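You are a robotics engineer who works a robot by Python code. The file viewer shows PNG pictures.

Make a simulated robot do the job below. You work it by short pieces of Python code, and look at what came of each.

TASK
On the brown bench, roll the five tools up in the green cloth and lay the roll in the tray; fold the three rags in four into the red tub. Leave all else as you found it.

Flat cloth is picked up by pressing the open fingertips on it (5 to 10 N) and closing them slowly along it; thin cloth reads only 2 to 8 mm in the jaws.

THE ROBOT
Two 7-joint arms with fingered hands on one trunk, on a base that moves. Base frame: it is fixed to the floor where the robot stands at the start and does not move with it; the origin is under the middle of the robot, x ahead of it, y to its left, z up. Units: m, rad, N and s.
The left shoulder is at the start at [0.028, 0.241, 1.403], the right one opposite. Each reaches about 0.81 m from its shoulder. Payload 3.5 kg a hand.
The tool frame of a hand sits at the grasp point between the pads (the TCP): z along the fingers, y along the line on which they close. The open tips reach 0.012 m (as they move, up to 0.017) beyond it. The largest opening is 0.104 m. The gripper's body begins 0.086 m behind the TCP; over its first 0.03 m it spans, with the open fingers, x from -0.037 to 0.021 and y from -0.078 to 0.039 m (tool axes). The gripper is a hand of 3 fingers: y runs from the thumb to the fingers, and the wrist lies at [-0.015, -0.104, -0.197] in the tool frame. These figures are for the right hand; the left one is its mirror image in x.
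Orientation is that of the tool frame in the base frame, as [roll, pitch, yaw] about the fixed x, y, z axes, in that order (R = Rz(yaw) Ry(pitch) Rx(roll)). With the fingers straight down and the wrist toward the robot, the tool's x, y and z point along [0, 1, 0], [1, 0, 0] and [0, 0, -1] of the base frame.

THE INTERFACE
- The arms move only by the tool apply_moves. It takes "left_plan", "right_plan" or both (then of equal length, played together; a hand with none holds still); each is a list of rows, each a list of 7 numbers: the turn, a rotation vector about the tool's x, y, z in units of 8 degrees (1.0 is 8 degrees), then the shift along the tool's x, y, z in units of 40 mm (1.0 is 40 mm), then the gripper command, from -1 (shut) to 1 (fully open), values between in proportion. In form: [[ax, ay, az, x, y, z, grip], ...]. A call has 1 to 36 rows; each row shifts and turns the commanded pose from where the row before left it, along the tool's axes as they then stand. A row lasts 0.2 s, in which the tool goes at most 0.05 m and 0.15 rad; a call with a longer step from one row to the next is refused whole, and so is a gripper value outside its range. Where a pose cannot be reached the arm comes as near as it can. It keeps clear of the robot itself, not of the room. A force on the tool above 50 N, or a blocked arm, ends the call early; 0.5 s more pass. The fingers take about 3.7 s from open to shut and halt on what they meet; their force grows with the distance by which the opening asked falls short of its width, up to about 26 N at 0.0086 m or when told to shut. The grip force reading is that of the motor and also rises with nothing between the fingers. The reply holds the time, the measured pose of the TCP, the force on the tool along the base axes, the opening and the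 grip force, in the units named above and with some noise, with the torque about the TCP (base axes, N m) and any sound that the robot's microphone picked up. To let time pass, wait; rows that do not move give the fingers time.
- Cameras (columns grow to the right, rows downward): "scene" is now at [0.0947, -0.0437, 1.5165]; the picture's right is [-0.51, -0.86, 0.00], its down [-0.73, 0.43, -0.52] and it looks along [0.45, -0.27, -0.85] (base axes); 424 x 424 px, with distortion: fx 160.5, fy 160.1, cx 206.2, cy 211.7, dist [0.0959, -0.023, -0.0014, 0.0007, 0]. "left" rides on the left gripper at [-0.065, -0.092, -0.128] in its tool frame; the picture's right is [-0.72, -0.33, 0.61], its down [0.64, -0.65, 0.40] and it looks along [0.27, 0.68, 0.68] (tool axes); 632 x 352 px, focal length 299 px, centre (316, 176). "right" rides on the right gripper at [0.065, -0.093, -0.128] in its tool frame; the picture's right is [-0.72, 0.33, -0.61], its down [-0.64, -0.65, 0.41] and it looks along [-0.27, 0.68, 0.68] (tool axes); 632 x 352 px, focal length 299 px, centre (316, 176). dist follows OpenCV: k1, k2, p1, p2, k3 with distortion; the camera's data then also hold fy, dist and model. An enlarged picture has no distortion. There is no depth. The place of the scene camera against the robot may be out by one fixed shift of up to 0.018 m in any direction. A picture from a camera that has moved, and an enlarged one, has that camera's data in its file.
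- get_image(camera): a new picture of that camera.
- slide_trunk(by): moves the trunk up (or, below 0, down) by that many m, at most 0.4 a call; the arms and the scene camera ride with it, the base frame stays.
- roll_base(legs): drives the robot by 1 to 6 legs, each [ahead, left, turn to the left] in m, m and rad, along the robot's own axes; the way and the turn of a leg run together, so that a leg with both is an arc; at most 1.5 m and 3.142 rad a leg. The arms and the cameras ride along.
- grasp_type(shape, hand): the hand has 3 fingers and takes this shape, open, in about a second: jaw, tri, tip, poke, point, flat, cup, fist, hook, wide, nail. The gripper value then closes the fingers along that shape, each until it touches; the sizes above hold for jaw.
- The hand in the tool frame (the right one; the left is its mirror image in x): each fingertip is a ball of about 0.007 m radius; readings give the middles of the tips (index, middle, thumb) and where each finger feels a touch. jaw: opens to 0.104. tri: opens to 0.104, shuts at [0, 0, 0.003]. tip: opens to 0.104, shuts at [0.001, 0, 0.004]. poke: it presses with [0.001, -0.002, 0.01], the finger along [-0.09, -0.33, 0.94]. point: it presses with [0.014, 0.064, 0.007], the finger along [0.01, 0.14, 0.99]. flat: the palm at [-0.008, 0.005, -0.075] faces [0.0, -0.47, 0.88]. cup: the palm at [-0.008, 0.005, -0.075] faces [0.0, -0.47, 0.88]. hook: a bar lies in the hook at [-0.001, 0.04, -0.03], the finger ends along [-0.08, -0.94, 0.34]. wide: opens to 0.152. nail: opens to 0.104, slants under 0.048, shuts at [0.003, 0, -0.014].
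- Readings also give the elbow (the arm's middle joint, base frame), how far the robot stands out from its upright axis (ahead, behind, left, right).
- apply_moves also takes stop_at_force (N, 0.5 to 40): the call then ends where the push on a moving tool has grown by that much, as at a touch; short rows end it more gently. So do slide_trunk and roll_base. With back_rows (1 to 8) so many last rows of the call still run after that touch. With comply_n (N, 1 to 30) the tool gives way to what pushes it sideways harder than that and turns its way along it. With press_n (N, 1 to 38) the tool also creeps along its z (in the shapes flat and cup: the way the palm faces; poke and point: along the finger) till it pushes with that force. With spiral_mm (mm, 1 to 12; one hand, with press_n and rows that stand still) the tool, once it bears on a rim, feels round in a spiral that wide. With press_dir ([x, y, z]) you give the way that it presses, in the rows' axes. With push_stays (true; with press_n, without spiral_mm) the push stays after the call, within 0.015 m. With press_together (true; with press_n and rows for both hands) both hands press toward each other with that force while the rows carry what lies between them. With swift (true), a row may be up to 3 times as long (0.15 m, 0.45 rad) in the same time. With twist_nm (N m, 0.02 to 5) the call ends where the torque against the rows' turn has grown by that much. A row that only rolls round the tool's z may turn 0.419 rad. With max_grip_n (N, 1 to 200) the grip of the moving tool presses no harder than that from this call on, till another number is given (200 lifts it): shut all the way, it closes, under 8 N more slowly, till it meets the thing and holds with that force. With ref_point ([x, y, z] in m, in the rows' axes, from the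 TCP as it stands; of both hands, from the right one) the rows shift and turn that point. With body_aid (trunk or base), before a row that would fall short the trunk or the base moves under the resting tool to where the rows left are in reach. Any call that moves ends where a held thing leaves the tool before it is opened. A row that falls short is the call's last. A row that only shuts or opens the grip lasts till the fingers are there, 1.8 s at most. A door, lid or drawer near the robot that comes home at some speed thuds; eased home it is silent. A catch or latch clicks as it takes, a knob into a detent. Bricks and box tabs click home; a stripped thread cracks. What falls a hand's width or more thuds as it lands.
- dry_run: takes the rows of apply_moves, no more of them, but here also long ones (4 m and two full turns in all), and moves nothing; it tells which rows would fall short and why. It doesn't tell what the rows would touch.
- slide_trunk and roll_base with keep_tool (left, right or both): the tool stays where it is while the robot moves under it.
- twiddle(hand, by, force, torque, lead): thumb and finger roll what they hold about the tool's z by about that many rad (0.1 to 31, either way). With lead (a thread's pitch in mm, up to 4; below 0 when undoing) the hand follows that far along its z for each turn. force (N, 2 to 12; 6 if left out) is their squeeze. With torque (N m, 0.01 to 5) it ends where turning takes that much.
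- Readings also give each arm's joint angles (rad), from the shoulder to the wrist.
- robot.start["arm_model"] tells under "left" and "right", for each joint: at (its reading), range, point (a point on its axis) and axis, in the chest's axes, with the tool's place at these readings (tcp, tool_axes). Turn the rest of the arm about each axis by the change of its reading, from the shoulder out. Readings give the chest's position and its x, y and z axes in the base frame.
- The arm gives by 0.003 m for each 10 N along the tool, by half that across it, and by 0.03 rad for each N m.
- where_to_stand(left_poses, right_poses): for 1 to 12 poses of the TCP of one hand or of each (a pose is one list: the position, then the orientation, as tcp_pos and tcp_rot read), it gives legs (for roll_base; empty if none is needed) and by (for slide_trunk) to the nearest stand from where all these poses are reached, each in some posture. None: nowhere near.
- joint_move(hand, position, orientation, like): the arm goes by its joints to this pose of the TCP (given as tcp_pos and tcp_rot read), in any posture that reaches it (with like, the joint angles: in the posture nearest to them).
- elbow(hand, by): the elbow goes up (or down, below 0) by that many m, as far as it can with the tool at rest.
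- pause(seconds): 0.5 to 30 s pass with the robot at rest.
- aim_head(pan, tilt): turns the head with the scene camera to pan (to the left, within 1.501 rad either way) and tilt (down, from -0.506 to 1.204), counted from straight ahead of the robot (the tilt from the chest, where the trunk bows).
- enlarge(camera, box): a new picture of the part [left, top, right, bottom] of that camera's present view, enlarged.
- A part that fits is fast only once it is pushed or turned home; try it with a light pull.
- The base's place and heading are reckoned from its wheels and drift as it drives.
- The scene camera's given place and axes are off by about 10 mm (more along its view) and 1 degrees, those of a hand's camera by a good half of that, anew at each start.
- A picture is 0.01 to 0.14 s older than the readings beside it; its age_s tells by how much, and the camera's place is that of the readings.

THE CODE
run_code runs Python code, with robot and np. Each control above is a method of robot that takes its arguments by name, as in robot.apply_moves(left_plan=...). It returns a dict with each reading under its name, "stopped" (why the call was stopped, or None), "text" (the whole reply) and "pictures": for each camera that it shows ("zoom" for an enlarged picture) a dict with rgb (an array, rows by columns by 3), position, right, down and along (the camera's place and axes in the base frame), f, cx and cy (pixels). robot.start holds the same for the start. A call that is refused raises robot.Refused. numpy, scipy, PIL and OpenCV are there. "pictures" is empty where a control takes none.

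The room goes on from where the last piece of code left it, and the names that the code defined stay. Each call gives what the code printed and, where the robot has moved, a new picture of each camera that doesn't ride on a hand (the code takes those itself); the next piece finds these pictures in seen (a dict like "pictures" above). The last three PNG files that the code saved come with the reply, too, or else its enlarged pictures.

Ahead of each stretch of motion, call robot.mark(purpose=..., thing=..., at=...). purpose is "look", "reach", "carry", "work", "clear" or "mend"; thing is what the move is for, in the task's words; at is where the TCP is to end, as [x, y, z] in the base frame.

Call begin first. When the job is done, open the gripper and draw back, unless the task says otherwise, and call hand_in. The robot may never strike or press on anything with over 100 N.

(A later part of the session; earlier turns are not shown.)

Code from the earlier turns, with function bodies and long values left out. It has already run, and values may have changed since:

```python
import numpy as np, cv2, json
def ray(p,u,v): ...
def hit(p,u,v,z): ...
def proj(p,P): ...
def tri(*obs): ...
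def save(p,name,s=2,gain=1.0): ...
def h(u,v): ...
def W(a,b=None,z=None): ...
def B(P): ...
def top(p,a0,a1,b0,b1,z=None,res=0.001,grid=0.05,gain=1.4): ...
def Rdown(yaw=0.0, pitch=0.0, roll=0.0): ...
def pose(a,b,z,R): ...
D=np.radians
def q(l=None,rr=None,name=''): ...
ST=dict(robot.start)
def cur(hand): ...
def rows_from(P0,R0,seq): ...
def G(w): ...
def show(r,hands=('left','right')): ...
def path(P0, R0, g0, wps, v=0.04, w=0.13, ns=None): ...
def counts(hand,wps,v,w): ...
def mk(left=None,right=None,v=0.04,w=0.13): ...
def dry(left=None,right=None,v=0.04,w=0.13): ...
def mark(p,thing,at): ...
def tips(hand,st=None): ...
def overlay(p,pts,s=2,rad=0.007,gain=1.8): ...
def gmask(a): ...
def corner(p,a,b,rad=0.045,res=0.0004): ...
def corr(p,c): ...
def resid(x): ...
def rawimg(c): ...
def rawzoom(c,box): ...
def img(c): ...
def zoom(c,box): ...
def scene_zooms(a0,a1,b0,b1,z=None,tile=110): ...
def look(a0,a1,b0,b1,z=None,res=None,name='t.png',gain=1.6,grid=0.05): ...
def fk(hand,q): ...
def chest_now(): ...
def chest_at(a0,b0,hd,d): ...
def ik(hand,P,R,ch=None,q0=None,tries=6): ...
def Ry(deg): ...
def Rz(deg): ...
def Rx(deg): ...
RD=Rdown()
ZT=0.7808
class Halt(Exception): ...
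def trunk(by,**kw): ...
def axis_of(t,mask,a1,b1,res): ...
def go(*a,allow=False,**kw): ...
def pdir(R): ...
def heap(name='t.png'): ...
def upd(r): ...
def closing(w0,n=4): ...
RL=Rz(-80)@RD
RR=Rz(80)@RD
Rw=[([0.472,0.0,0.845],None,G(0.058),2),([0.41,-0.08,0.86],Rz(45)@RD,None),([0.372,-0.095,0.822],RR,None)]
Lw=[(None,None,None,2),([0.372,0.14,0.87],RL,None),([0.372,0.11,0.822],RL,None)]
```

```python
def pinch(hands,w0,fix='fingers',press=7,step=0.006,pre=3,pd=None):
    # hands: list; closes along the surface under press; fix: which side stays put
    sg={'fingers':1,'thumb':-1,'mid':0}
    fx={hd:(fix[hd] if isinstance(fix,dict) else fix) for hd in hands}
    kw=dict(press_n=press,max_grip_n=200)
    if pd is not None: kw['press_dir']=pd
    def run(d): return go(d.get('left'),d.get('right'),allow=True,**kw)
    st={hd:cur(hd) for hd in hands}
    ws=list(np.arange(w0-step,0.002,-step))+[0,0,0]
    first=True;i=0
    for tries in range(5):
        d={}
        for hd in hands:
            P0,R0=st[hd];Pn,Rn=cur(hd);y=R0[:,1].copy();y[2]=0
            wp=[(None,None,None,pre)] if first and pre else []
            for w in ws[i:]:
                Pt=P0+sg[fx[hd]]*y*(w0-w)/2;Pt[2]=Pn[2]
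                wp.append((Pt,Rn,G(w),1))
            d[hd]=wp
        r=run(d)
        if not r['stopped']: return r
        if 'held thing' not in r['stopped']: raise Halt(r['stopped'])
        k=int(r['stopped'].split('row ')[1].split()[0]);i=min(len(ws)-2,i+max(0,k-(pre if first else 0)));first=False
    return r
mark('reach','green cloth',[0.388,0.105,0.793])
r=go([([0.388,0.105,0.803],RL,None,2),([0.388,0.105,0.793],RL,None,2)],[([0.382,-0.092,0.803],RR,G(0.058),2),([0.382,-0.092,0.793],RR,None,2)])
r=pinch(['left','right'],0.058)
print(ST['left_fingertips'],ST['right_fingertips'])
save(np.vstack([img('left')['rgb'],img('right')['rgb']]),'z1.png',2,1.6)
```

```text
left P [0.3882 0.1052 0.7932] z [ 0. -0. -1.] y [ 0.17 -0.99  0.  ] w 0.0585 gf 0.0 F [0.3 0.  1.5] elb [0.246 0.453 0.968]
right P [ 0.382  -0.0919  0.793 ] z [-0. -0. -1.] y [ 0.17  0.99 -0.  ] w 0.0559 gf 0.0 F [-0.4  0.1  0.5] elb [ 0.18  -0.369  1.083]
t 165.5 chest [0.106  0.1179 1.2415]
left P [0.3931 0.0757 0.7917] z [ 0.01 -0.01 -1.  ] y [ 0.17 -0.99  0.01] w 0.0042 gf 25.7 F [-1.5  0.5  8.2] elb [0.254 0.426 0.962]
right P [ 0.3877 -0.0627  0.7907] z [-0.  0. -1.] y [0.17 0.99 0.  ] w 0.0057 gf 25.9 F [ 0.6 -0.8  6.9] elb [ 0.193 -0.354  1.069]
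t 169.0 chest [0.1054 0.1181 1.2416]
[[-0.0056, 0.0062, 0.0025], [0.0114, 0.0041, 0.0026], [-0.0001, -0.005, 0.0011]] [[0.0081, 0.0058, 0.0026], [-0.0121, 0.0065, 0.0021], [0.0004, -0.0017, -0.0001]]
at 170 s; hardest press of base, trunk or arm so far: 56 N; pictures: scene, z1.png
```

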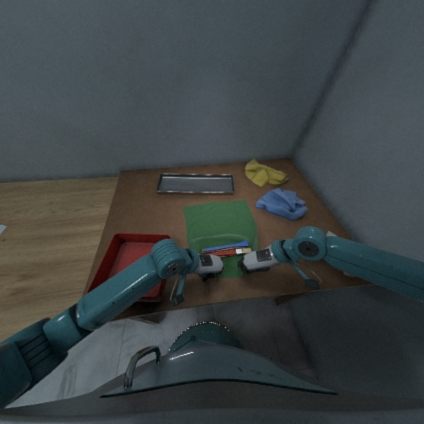

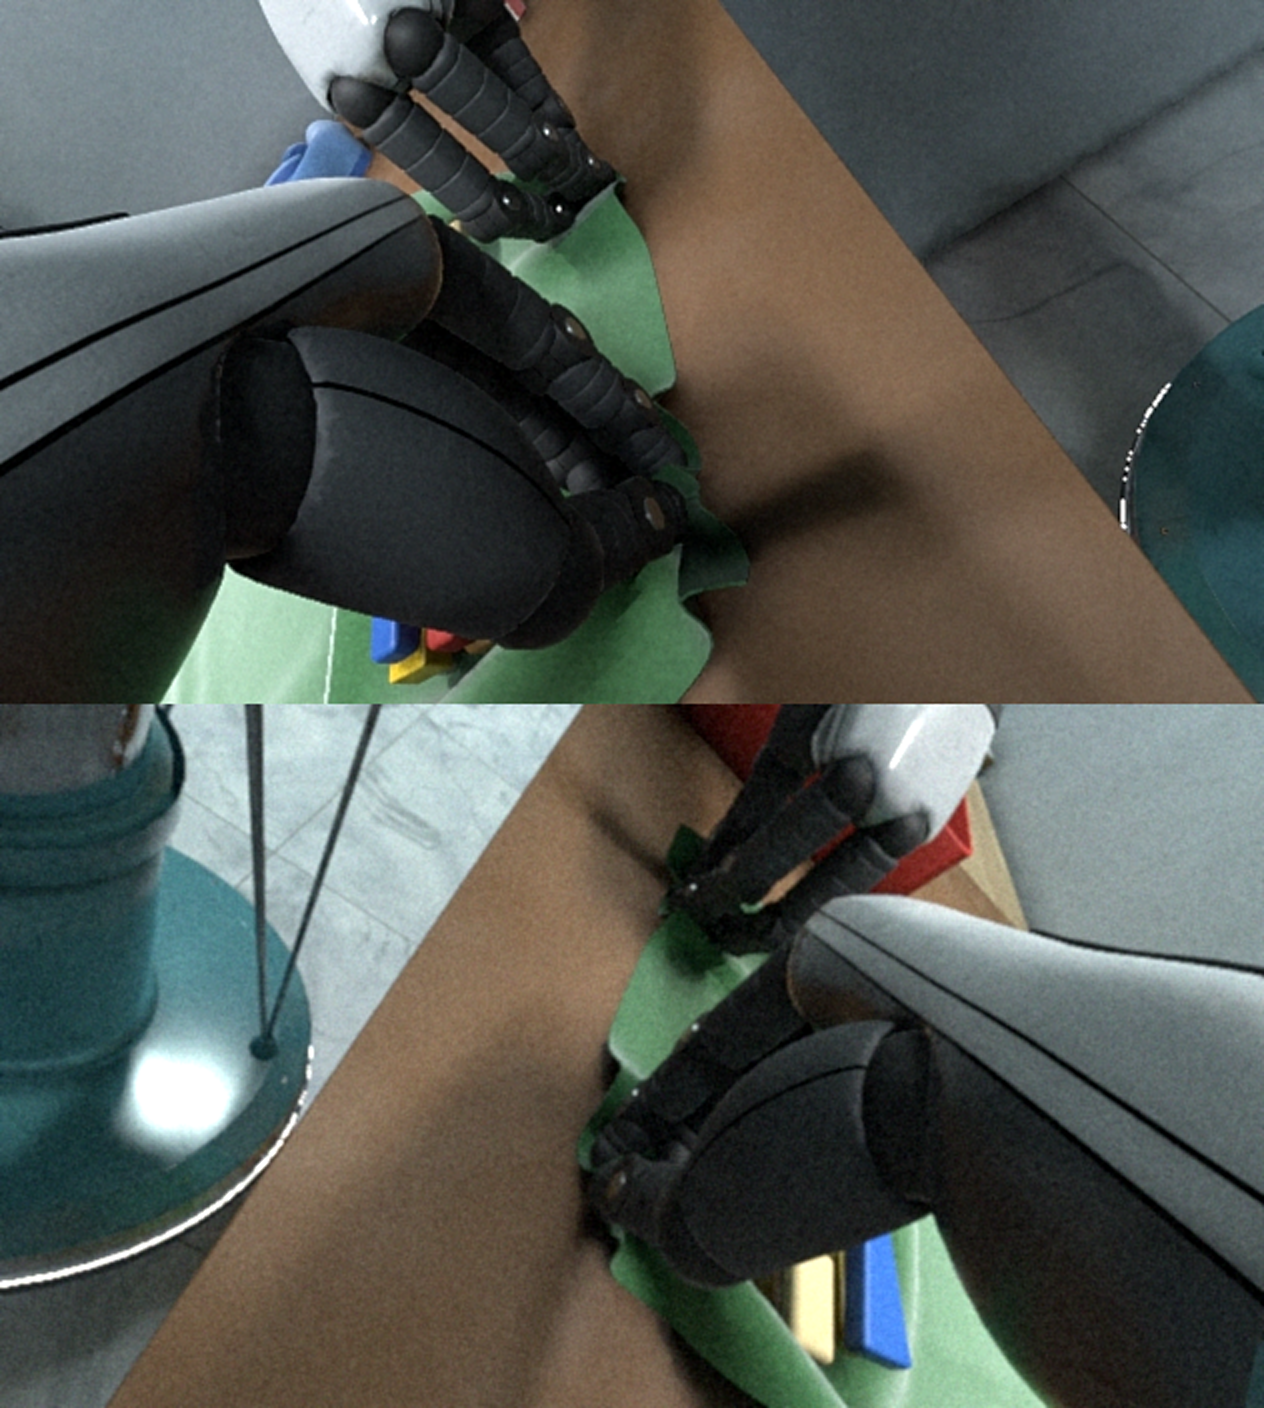

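```python
ps=look(0.33,0.78,-0.2,0.2,z=ZT+0.001,res=0.0005,name='t0.png')
mark('work','green cloth',[0.485,0.07,0.826])
Lw=[([0.40,0.076,0.815],RL,None,2),([0.425,0.077,0.835],RL,None,2),([0.46,0.078,0.836],RL,None,2),([0.485,0.079,0.828],RL,None,2)]
Rw=[([0.397,-0.063,0.815],RR,None,2),([0.425,-0.064,0.835],RR,None,2),([0.46,-0.065,0.836],RR,None,2),([0.485,-0.066,0.828],RR,None,2)]
r=go(Lw,Rw,allow=True)
save(np.vstack([img('left')['rgb'],img('right')['rgb']]),'z1.png',2,1.6)
ps=look(0.33,0.78,-0.2,0.2,z=ZT+0.001,res=0.0005)
```

```text
t0.png res 0.0005 a1 0.78 b1 0.2
left P [0.4841 0.0799 0.8231] z [-0.    0.01 -1.  ] y [ 0.18 -0.98 -0.01] w 0.0 gf 26.6 F [0.4 0.6 0.4] elb [0.313 0.406 0.986]
right P [ 0.484  -0.0673  0.8255] z [ 0. -0. -1.] y [ 0.18  0.98 -0.  ] w 0.003 gf 26.5 F [-0.4  0.   0.3] elb [ 0.25  -0.324  1.072]
t 173.2 chest [0.1062 0.1178 1.2415]
t.png res 0.0005 a1 0.78 b1 0.2
at 173 s; hardest press of base, trunk or arm so far: 56 N; pictures: scene, t0.png, z1.png, t.png
```

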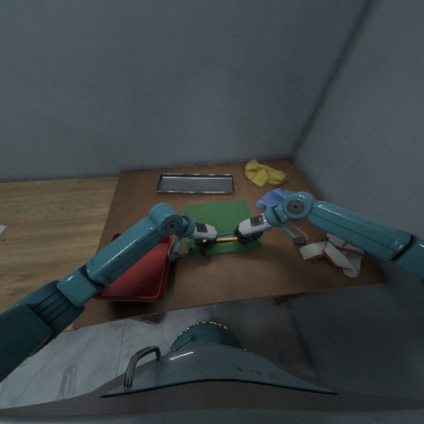

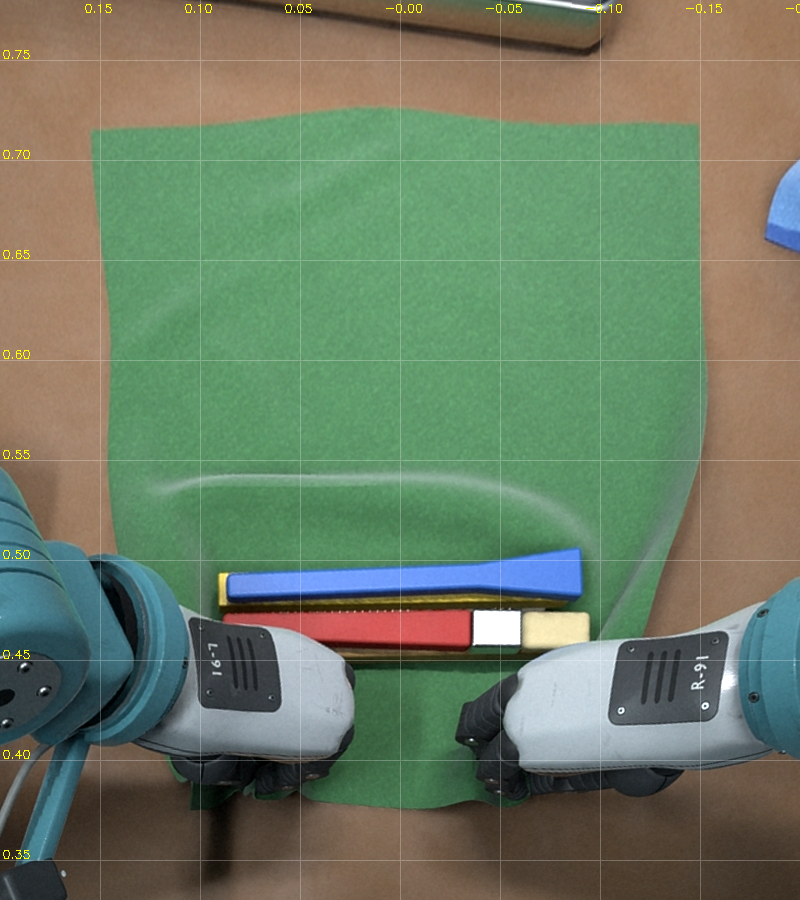

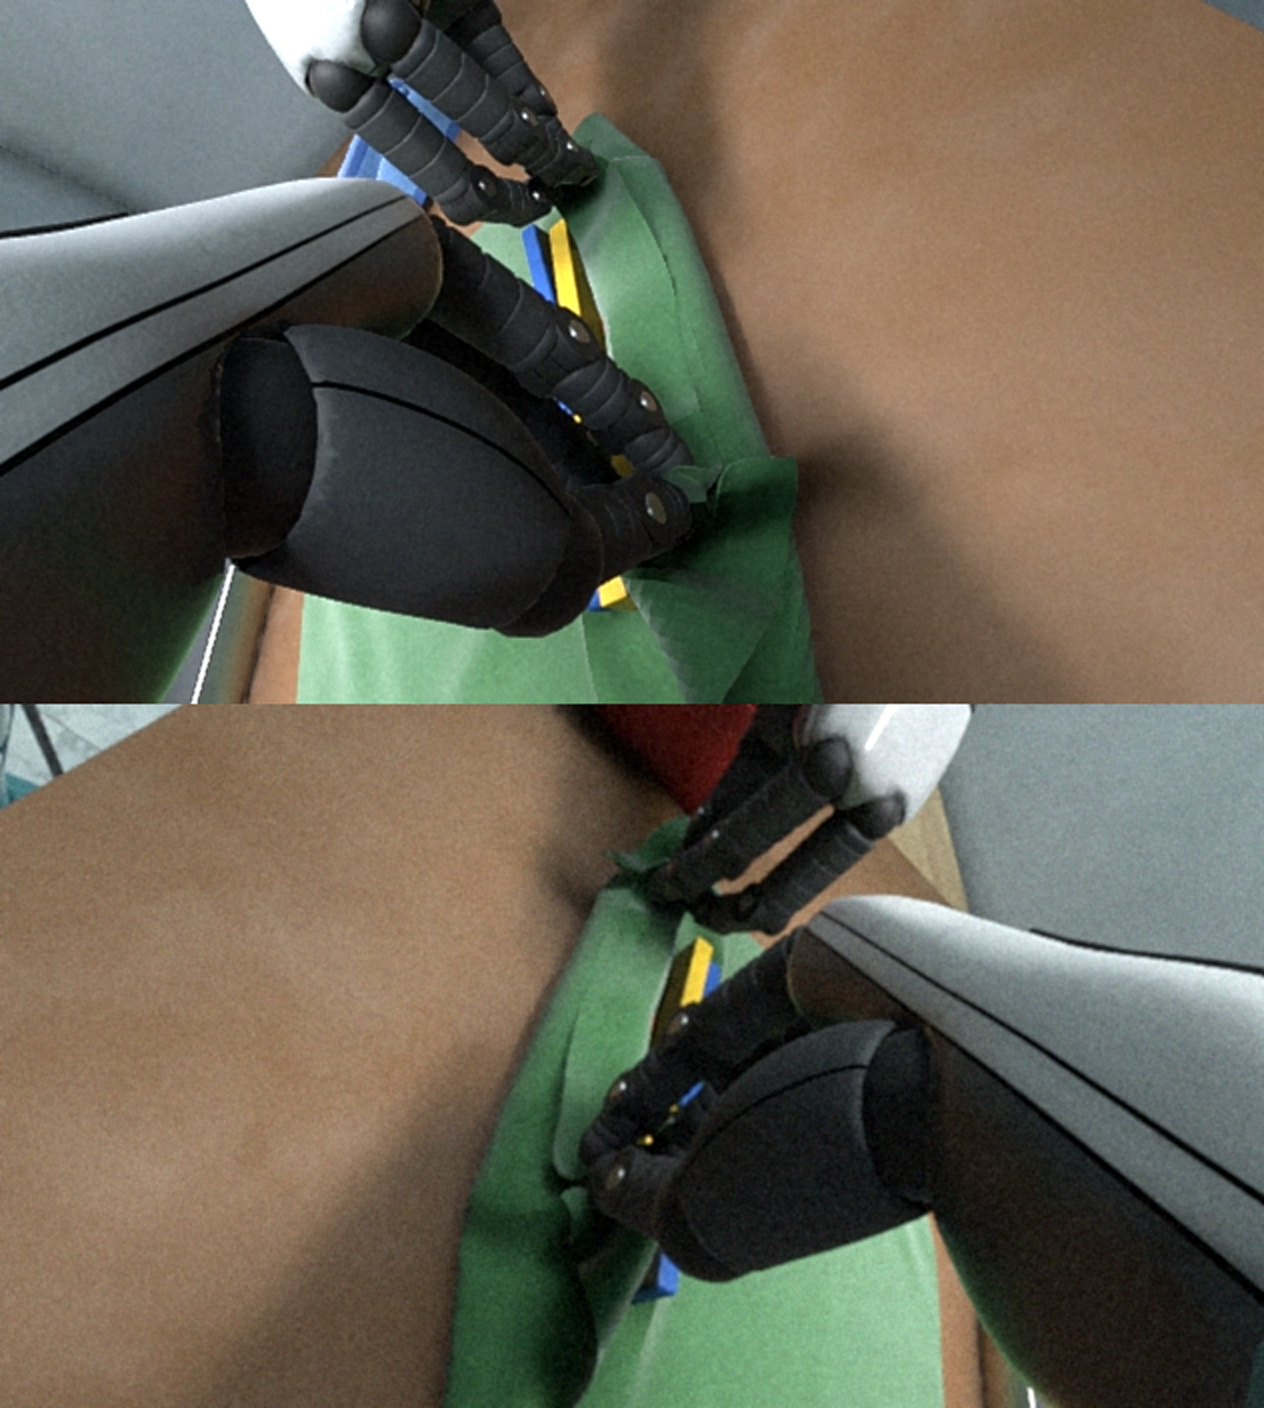

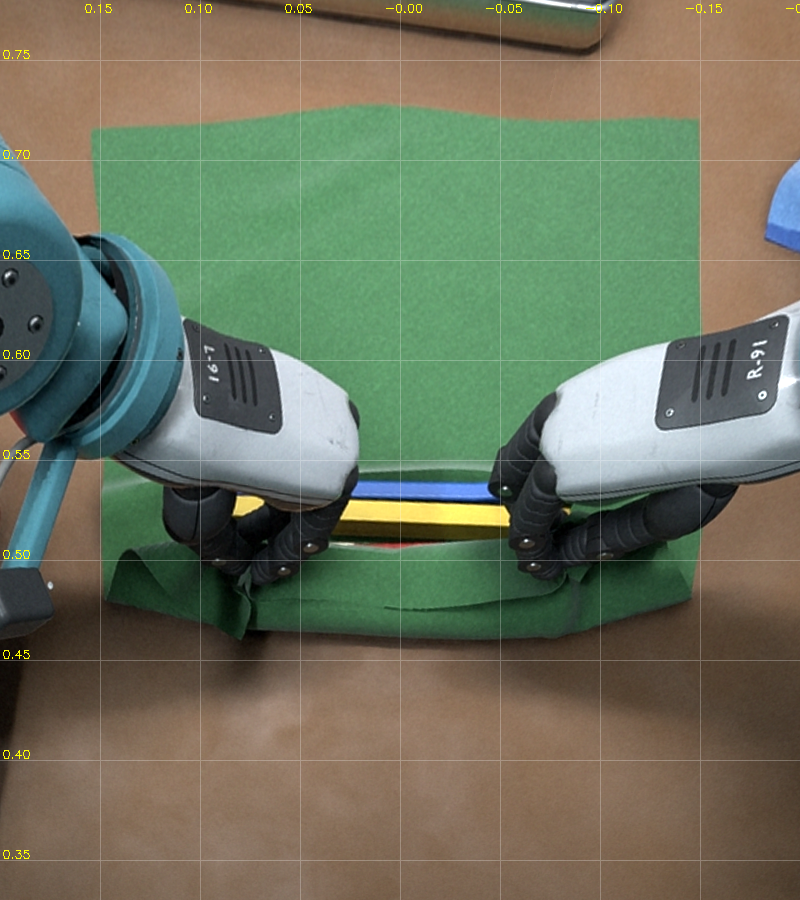

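```python
mark('work','green cloth',[0.575,0.08,0.80])
Lw=[([0.545,0.080,0.826],RL,None,5)]
Rw=[([0.545,-0.067,0.826],RR,None,5)]
r=go(Lw,Rw,allow=True)
save(np.vstack([img('left')['rgb'],img('right')['rgb']]),'z1.png',2,1.4)
ps=look(0.42,0.78,-0.2,0.2,z=ZT+0.001,res=0.0005)
```

```text
left P [0.5456 0.0799 0.8267] z [ 0.  0. -1.] y [ 0.17 -0.99 -0.  ] w 0.0 gf 25.8 F [-0.2 -0.4  0.1] elb [0.347 0.385 1.006]
right P [ 0.5454 -0.0657  0.8257] z [-0.01  0.   -1.  ] y [0.18 0.98 0.  ] w 0.003 gf 25.9 F [-0.9  0.3 -0.6] elb [ 0.292 -0.284  1.073]
t 174.6 chest [0.1063 0.1179 1.2415]
t.png res 0.0005 a1 0.78 b1 0.2
at 175 s; hardest press of base, trunk or arm so far: 56 N; pictures: scene, z1.png, t.png
```

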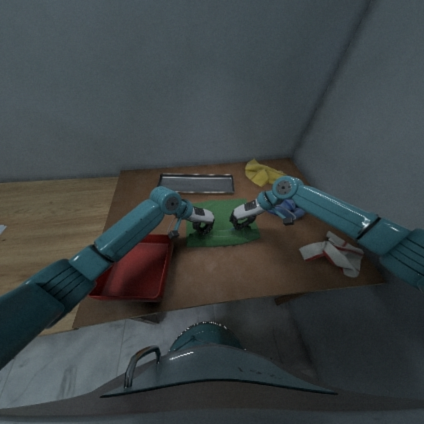

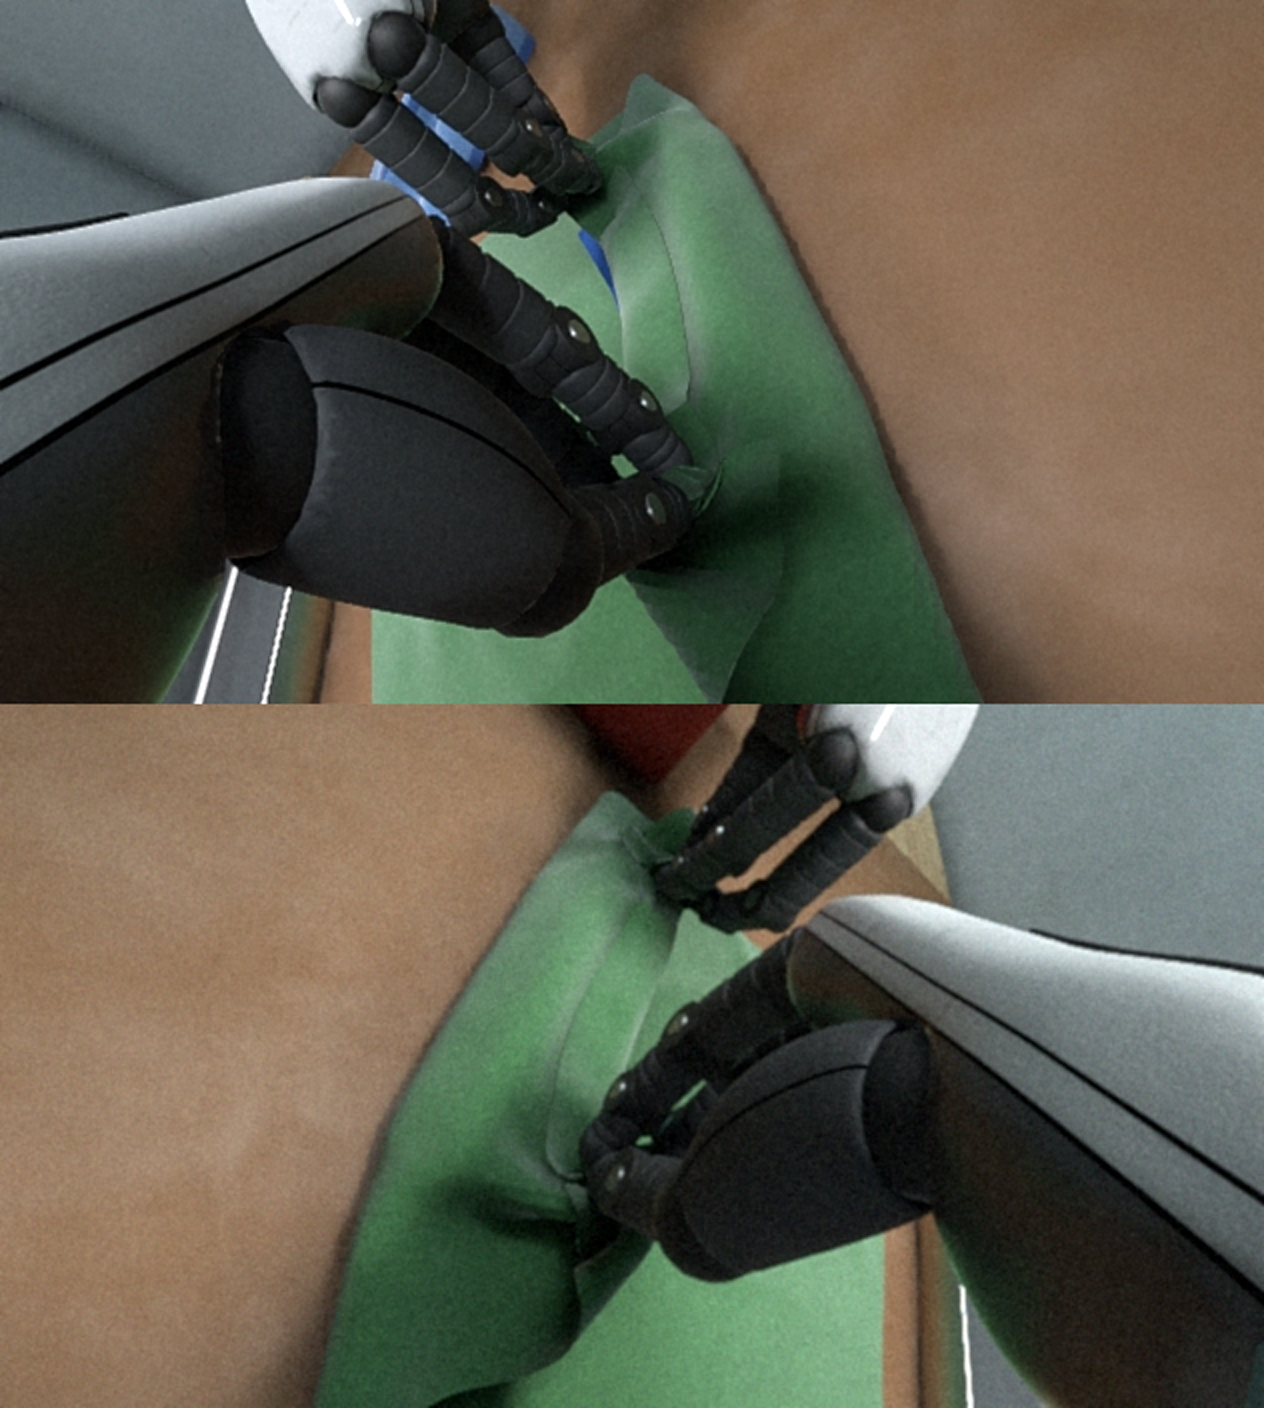

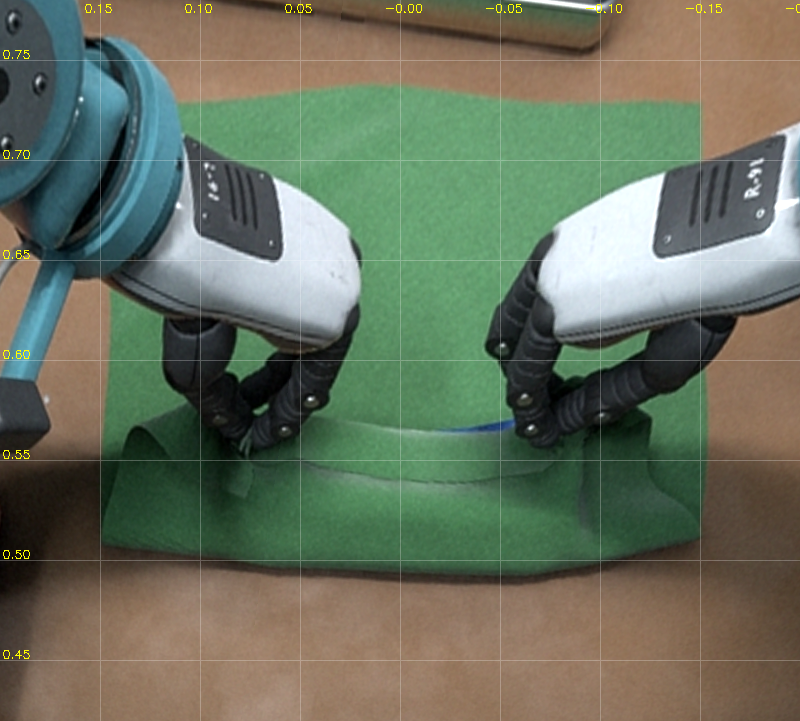

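```python
mark('work','green cloth',[0.598,0.084,0.80])
Lw=[([0.585,0.083,0.822],RL,None,3),([0.598,0.084,0.803],RL,None,3)]
Rw=[([0.585,-0.070,0.822],RR,None,3),([0.598,-0.071,0.803],RR,None,3)]
if dry(Lw,Rw):
  r=go(Lw,Rw,allow=True)
  save(np.vstack([img('left')['rgb'],img('right')['rgb']]),'z1.png',2,1.4)
  ps=look(0.42,0.78,-0.2,0.2,z=ZT+0.001,res=0.0005)
```

```text
n 6 every row is in reach
left P [0.5975 0.0847 0.8028] z [ 0.  0. -1.] y [ 0.17 -0.99 -0.  ] w 0.0 gf 26.0 F [ 0.2 -0.4  0.7] elb [0.37  0.356 1.025]
right P [ 0.5978 -0.0716  0.8034] z [ 0. -0. -1.] y [ 0.17  0.99 -0.  ] w 0.003 gf 26.5 F [-0.6 -0.2 -0.1] elb [ 0.33  -0.228  1.078]
t 176.5 chest [0.1061 0.1178 1.2415]
t.png res 0.0005 a1 0.78 b1 0.2
at 177 s; hardest press of base, trunk or arm so far: 56 N; pictures: scene, z1.png, t.png
```

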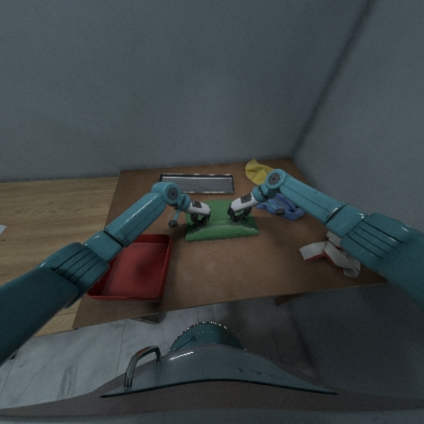

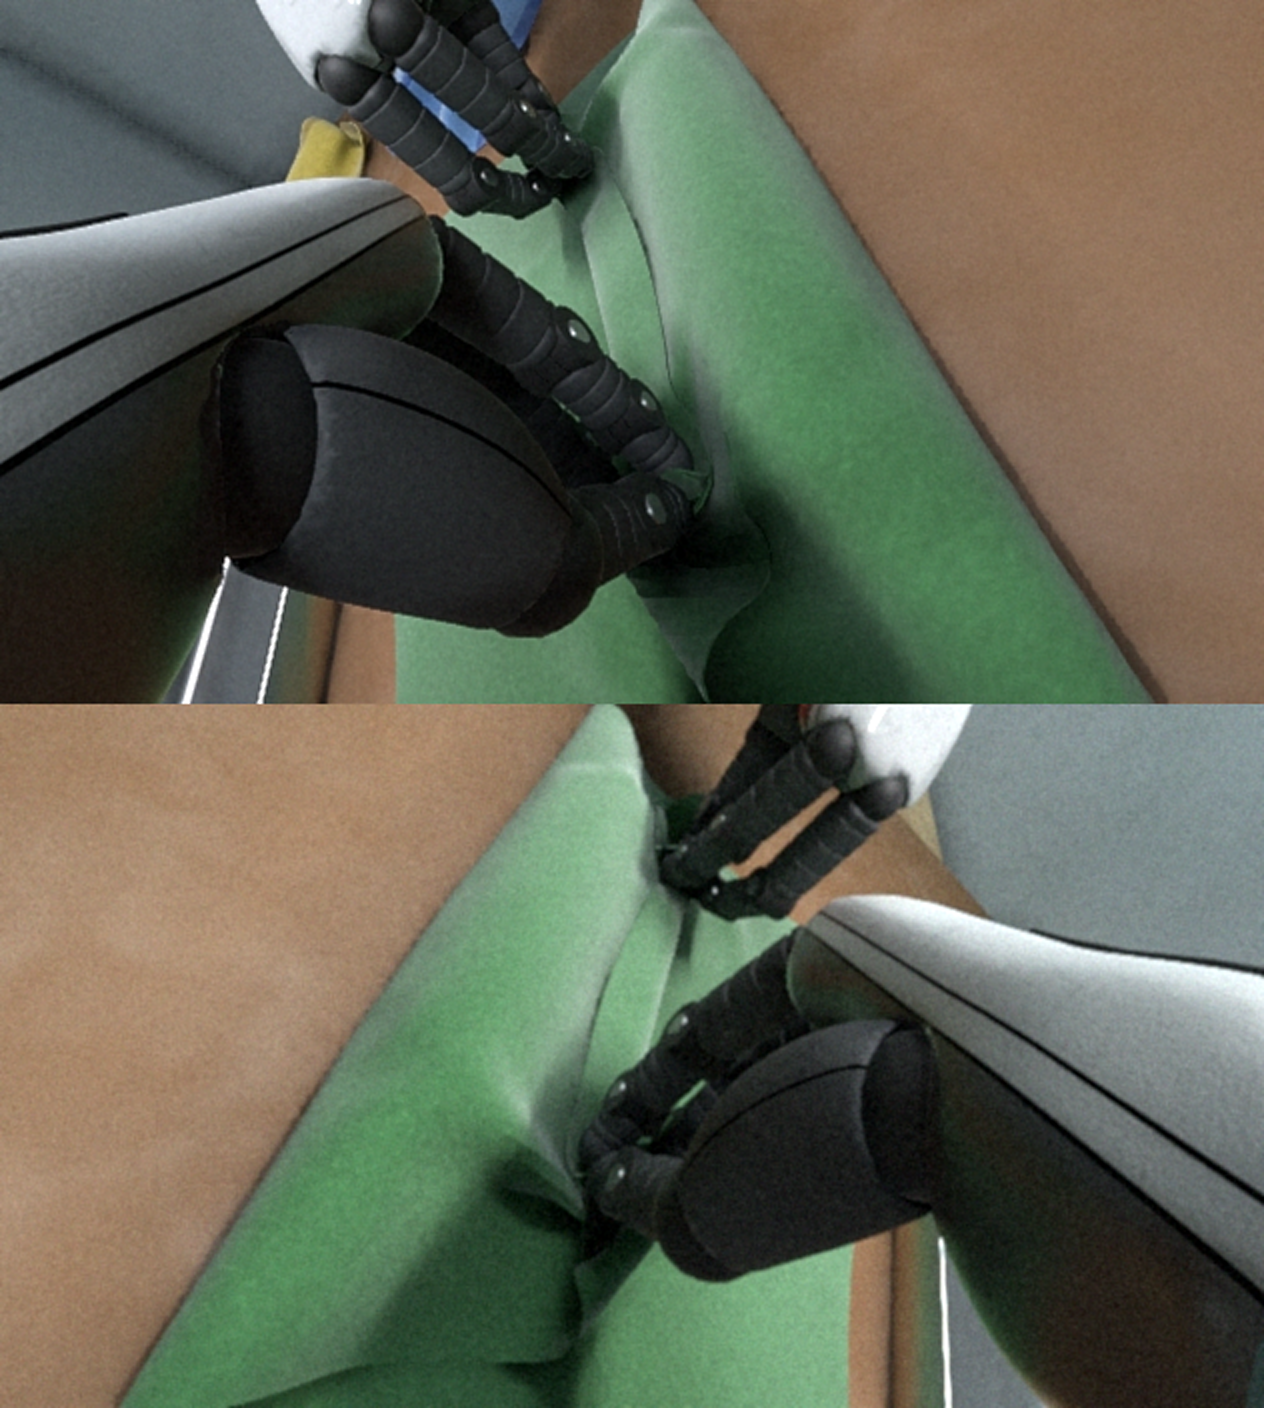

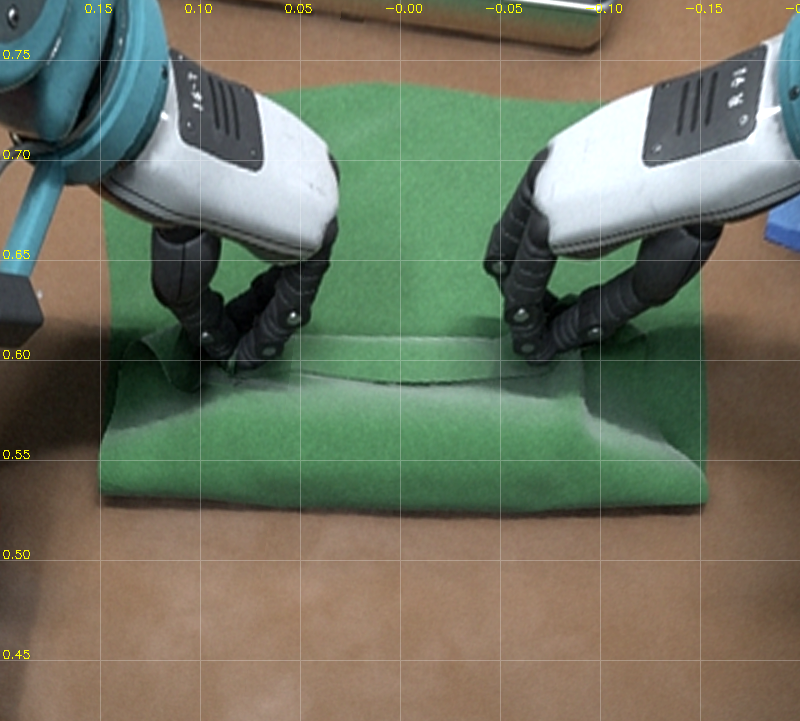

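```python
mark('clear','green cloth',[0.62,0.11,0.86])
Lw=[([0.600,0.090,0.803],RL,G(0.015),2),([0.603,0.102,0.806],RL,G(0.04),3),([0.615,0.115,0.86],Rz(-65)@RD,G(0.058),3)]
Rw=[([0.600,-0.077,0.803],RR,G(0.015),2),([0.603,-0.089,0.806],RR,G(0.04),3),([0.615,-0.11,0.86],Rz(60)@RD,G(0.058),3)]
if dry(Lw,Rw):
  r=go(Lw,Rw,allow=True)
  save(np.vstack([img('left')['rgb'],img('right')['rgb']]),'z1.png',2,1.4)
  ps=look(0.42,0.78,-0.2,0.2,z=ZT+0.001,res=0.0005)
```

```text
n 8 every row is in reach
left P [0.6155 0.1153 0.8596] z [-0. -0. -1.] y [ 0.43 -0.9   0.  ] w 0.0562 gf 0.1 F [ 0.1 -0.1  0.2] elb [0.368 0.39  1.026]
right P [ 0.6148 -0.1101  0.8598] z [-0. -0. -1.] y [ 0.5   0.87 -0.01] w 0.057 gf 0.1 F [-0.5  0.8 -0.5] elb [ 0.31  -0.284  1.098]
t 178.7 chest [0.1063 0.1179 1.2415]
t.png res 0.0005 a1 0.78 b1 0.2
at 179 s; hardest press of base, trunk or arm so far: 56 N; pictures: scene, z1.png, t.png
```

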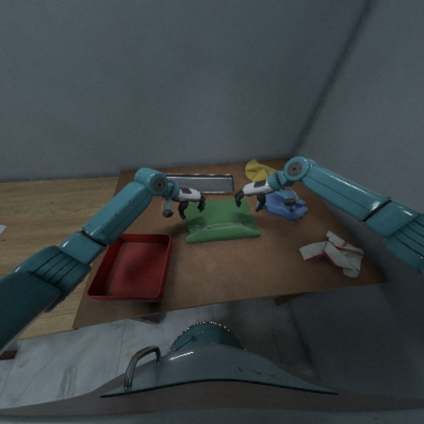

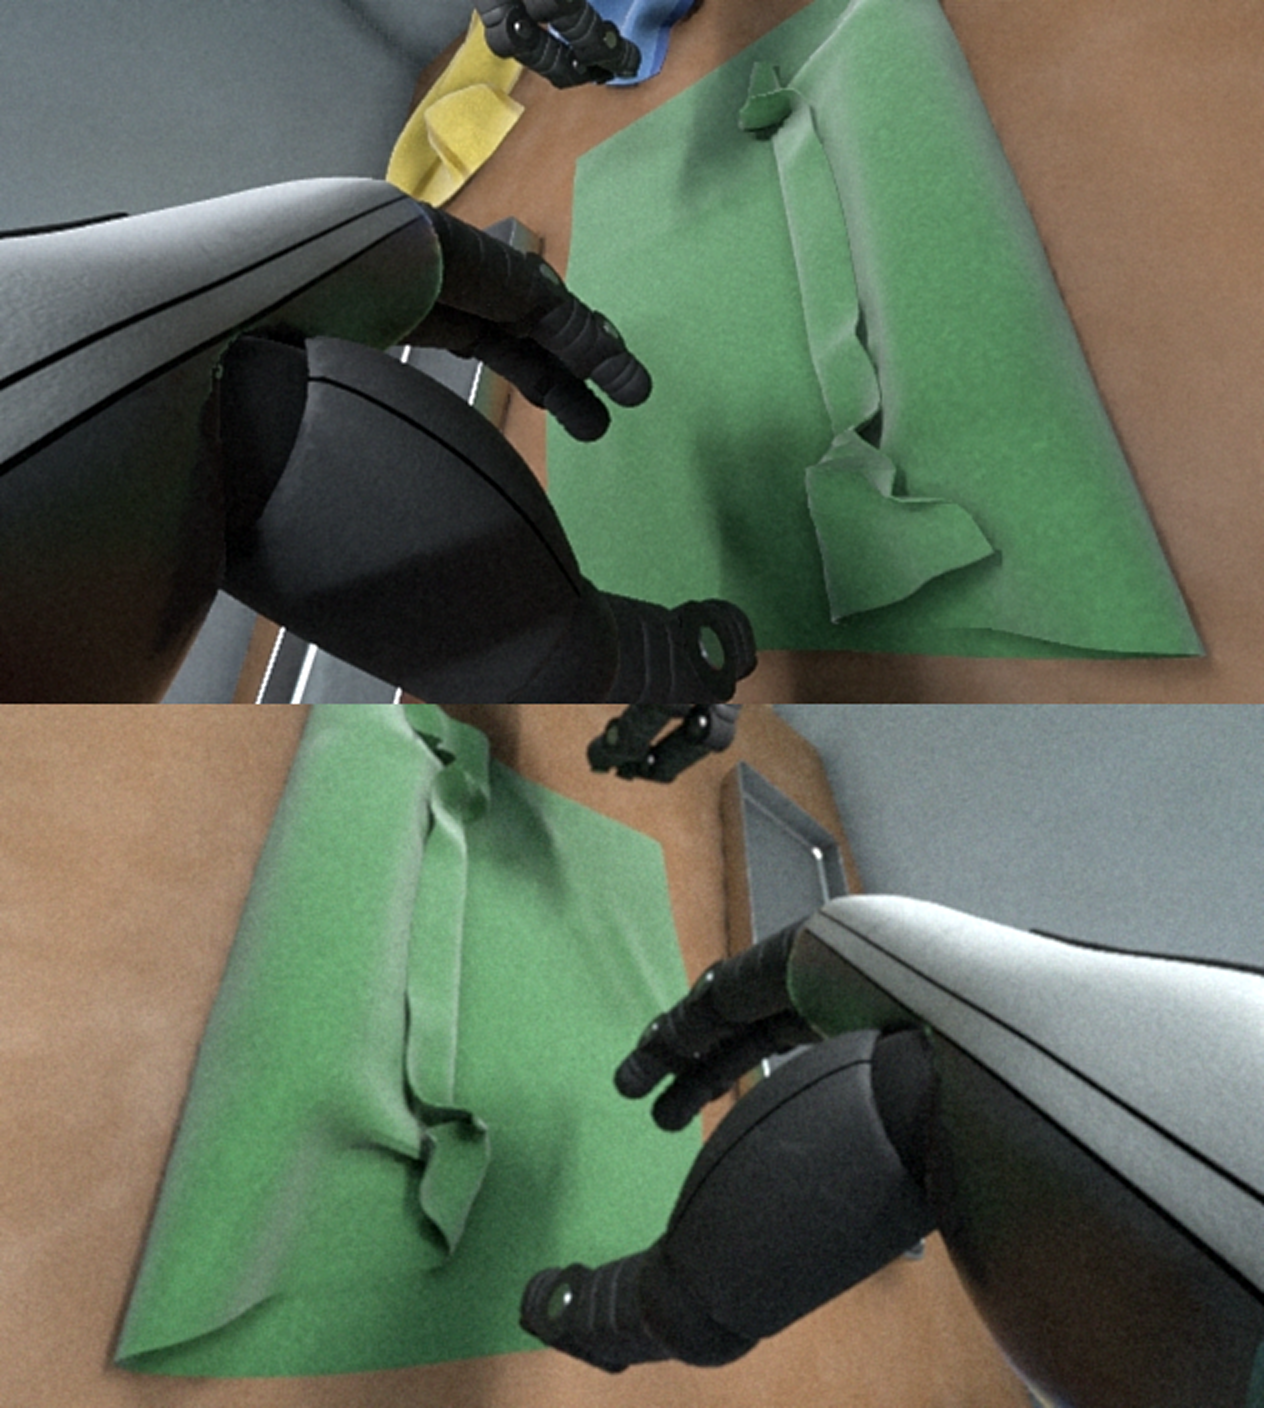

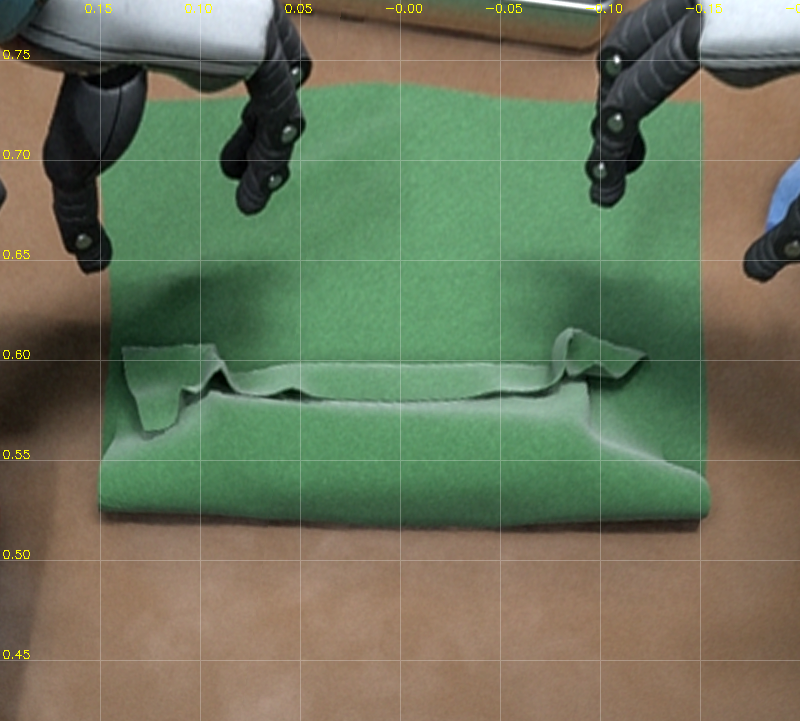

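```python
mark('reach','green cloth',[0.725,0.11,0.794])
r=upd(robot.roll_base(legs=[[0.054,0.003,D(5.5)]])); show(r); print(r['robot x, y, heading'],r['stands out'])
if r['stopped']: raise Halt(r['stopped'])
RL=Ry(-20)@Rz(-85)@RD; RR=Ry(-20)@Rz(85)@RD
Lw=[([0.722,0.11,0.825],RL,G(0.05))]; Rw=[([0.722,-0.108,0.825],RR,G(0.05))]
if dry(Lw+[([0.728,0.11,0.79],RL,None),([0.728,0.085,0.79],RL,None)],Rw+[([0.728,-0.108,0.79],RR,None),([0.728,-0.085,0.79],RR,None)]):
    r=go(Lw,Rw)
    pl,pr=img('left'),img('right')
    save(np.vstack([top(p,0.62,0.78,-0.18,0.18,z=ZT+0.001,res=0.0004,grid=0.02,gain=1.4) for p in(pl,pr,scene_zooms(0.62,0.78,-0.18,0.18))]),'t.png',1)
    print([B(t) for t in tips('left')],[B(t) for t in tips('right')])
```

```text
left P [0.6669 0.168  0.859 ] z [-0. -0. -1.] y [ 0.51 -0.86  0.  ] w 0.0562 gf 0.0 F [0.4 0.2 0.4] elb [0.392 0.417 1.026]
right P [ 0.688  -0.0562  0.8591] z [-0.01 -0.   -1.  ] y [ 0.41  0.91 -0.01] w 0.057 gf 0.2 F [-0.1 -0.   0.2] elb [ 0.401 -0.259  1.097]
t 179.9 chest [0.1601 0.1208 1.2415]
[0.16, 0.0582, -0.448] [0.61, 0.24, 0.38, 0.45]
n 7 every row is in reach
left P [0.7213 0.1099 0.826 ] z [ 0.34  0.   -0.94] y [ 0.08 -1.    0.03] w 0.0505 gf 0.0 F [-0.2  0.6  1.2] elb [0.42  0.355 1.048]
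right P [ 0.7213 -0.1078  0.8256] z [ 0.34  0.   -0.94] y [0.08 1.   0.03] w 0.0498 gf 0.0 F [-0.9  1.1  0.9] elb [ 0.393 -0.257  1.08 ]
t 181.4 chest [0.1594 0.1207 1.2416]
[array([0.7198, 0.0771, 0.8213]), array([0.7357, 0.0776, 0.8266]), array([0.7199, 0.1432, 0.8224])] [array([ 0.7198, -0.0754,  0.821 ]), array([ 0.7354, -0.0771,  0.8262]), array([ 0.7197, -0.1405,  0.8219])]
at 181 s; hardest press of base, trunk or arm so far: 56 N; pictures: scene, t.png
```

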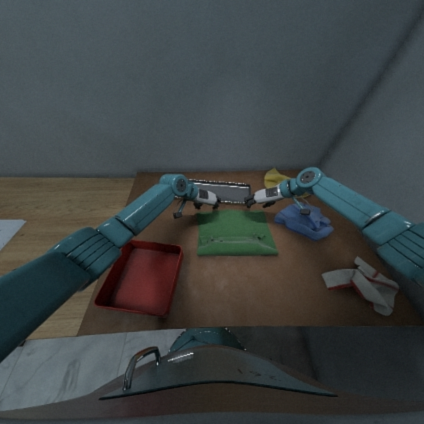

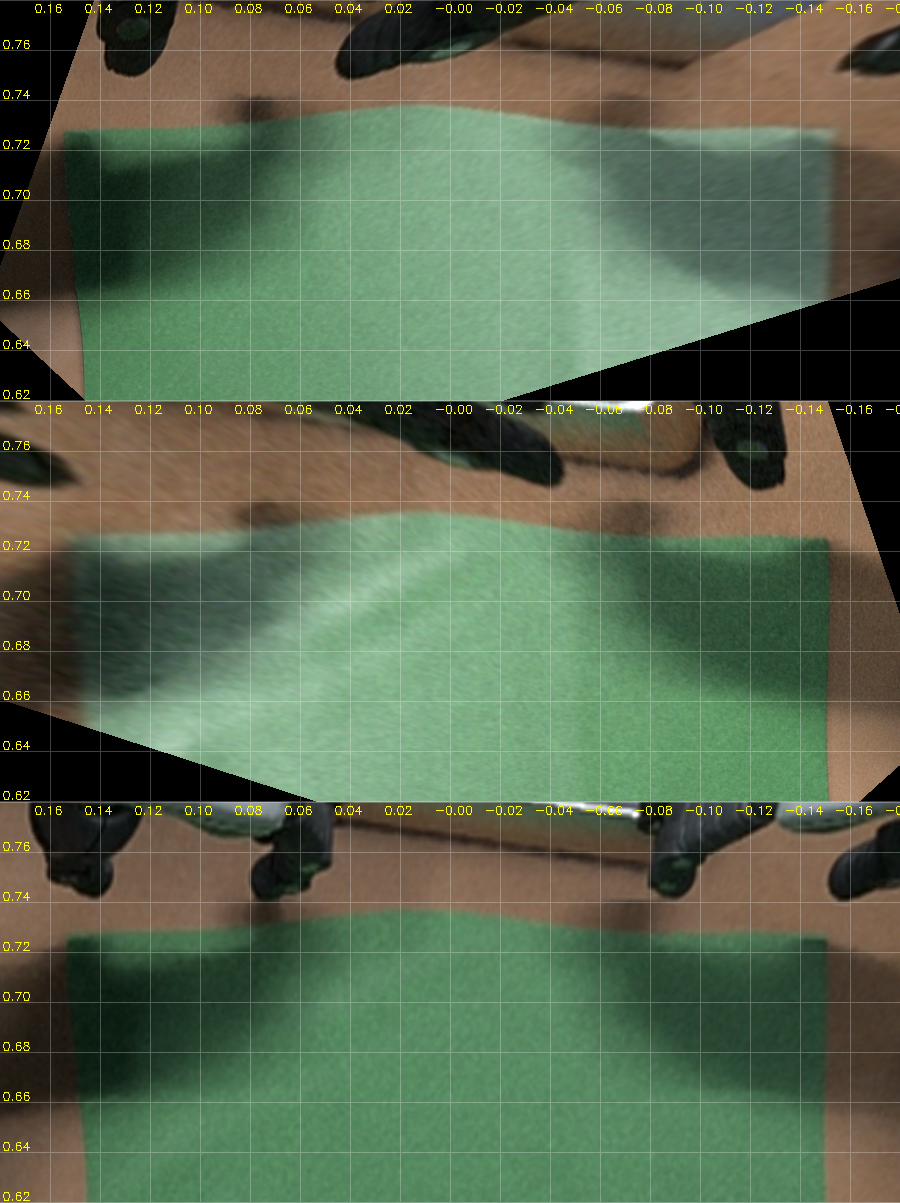

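```python
r=go([([0.7215,0.109,0.803],RL,None,2),([0.7215,0.109,0.7925],RL,None,2)],[([0.7195,-0.107,0.803],RR,None,2),([0.7195,-0.107,0.7925],RR,None,2)])
r=pinch(['left','right'],0.05,pre=4)
print(ST['left_fingertips'],ST['right_fingertips'])
save(np.vstack([img('left')['rgb'],img('right')['rgb']]),'z1.png',2,1.6)
```

```text
NOTE ['left_touch: [[-0.0105, 0.0342, 0.0118], -, [-0.0036, -0.0368, 0.0115]]', 'right_touch: [[0.0104, 0.0332, 0.0115], -, [0.0039, -0.0361, 0.0115]]']
left P [0.7216 0.1086 0.7941] z [ 0.35 -0.   -0.94] y [ 0.08 -1.    0.04] w 0.0505 gf 0.0 F [-0.6  1.7  3.9] elb [0.418 0.34  1.047]
right P [ 0.7201 -0.107   0.794 ] z [ 0.35 -0.   -0.94] y [0.08 1.   0.03] w 0.0498 gf 0.0 F [-2.   1.   3.7] elb [ 0.394 -0.24   1.069]
t 182.7 chest [0.1588 0.1206 1.2417]
NOTE ['stopped in row 12 (left hand): the held thing left the tool; the commanded pose is now the measured one']
STOPPED stopped in row 12 (left hand): the held thing left the tool; the commanded pose is now the measured one
left P [0.7267 0.0886 0.7932] z [ 0.35 -0.   -0.94] y [ 0.09 -1.    0.04] w 0.008 gf 25.9 F [0.6 0.2 4.2] elb [0.425 0.316 1.059]
right P [ 0.7241 -0.0886  0.7927] z [ 0.35 -0.   -0.94] y [0.08 1.   0.03] w 0.0072 gf 26.0 F [-0.7  0.3  1.4] elb [ 0.399 -0.229  1.068]
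t 185.8 chest [0.1593 0.1204 1.2414]
left P [0.7247 0.0834 0.7946] z [ 0.35 -0.   -0.94] y [ 0.09 -1.    0.04] w 0.0 gf 26.2 F [2.6 0.2 7.8] elb [0.424 0.314 1.058]
right P [ 0.7222 -0.0818  0.7935] z [ 0.35 -0.   -0.94] y [0.08 1.   0.03] w 0.0 gf 26.3 F [-1.9  0.3  6.8] elb [ 0.397 -0.228  1.067]
t 187.0 chest [0.1582 0.1207 1.2416]
[[-0.0076, 0.0016, 0.0038], [0.0109, 0.0024, 0.0045], [0.002, -0.0021, 0.0042]] [[0.0055, -0.0006, 0.0028], [-0.0116, 0.0043, 0.0044], [-0.0032, 0.0016, 0.0006]]
at 188 s; hardest press of base, trunk or arm so far: 56 N; pictures: scene, z1.png
```

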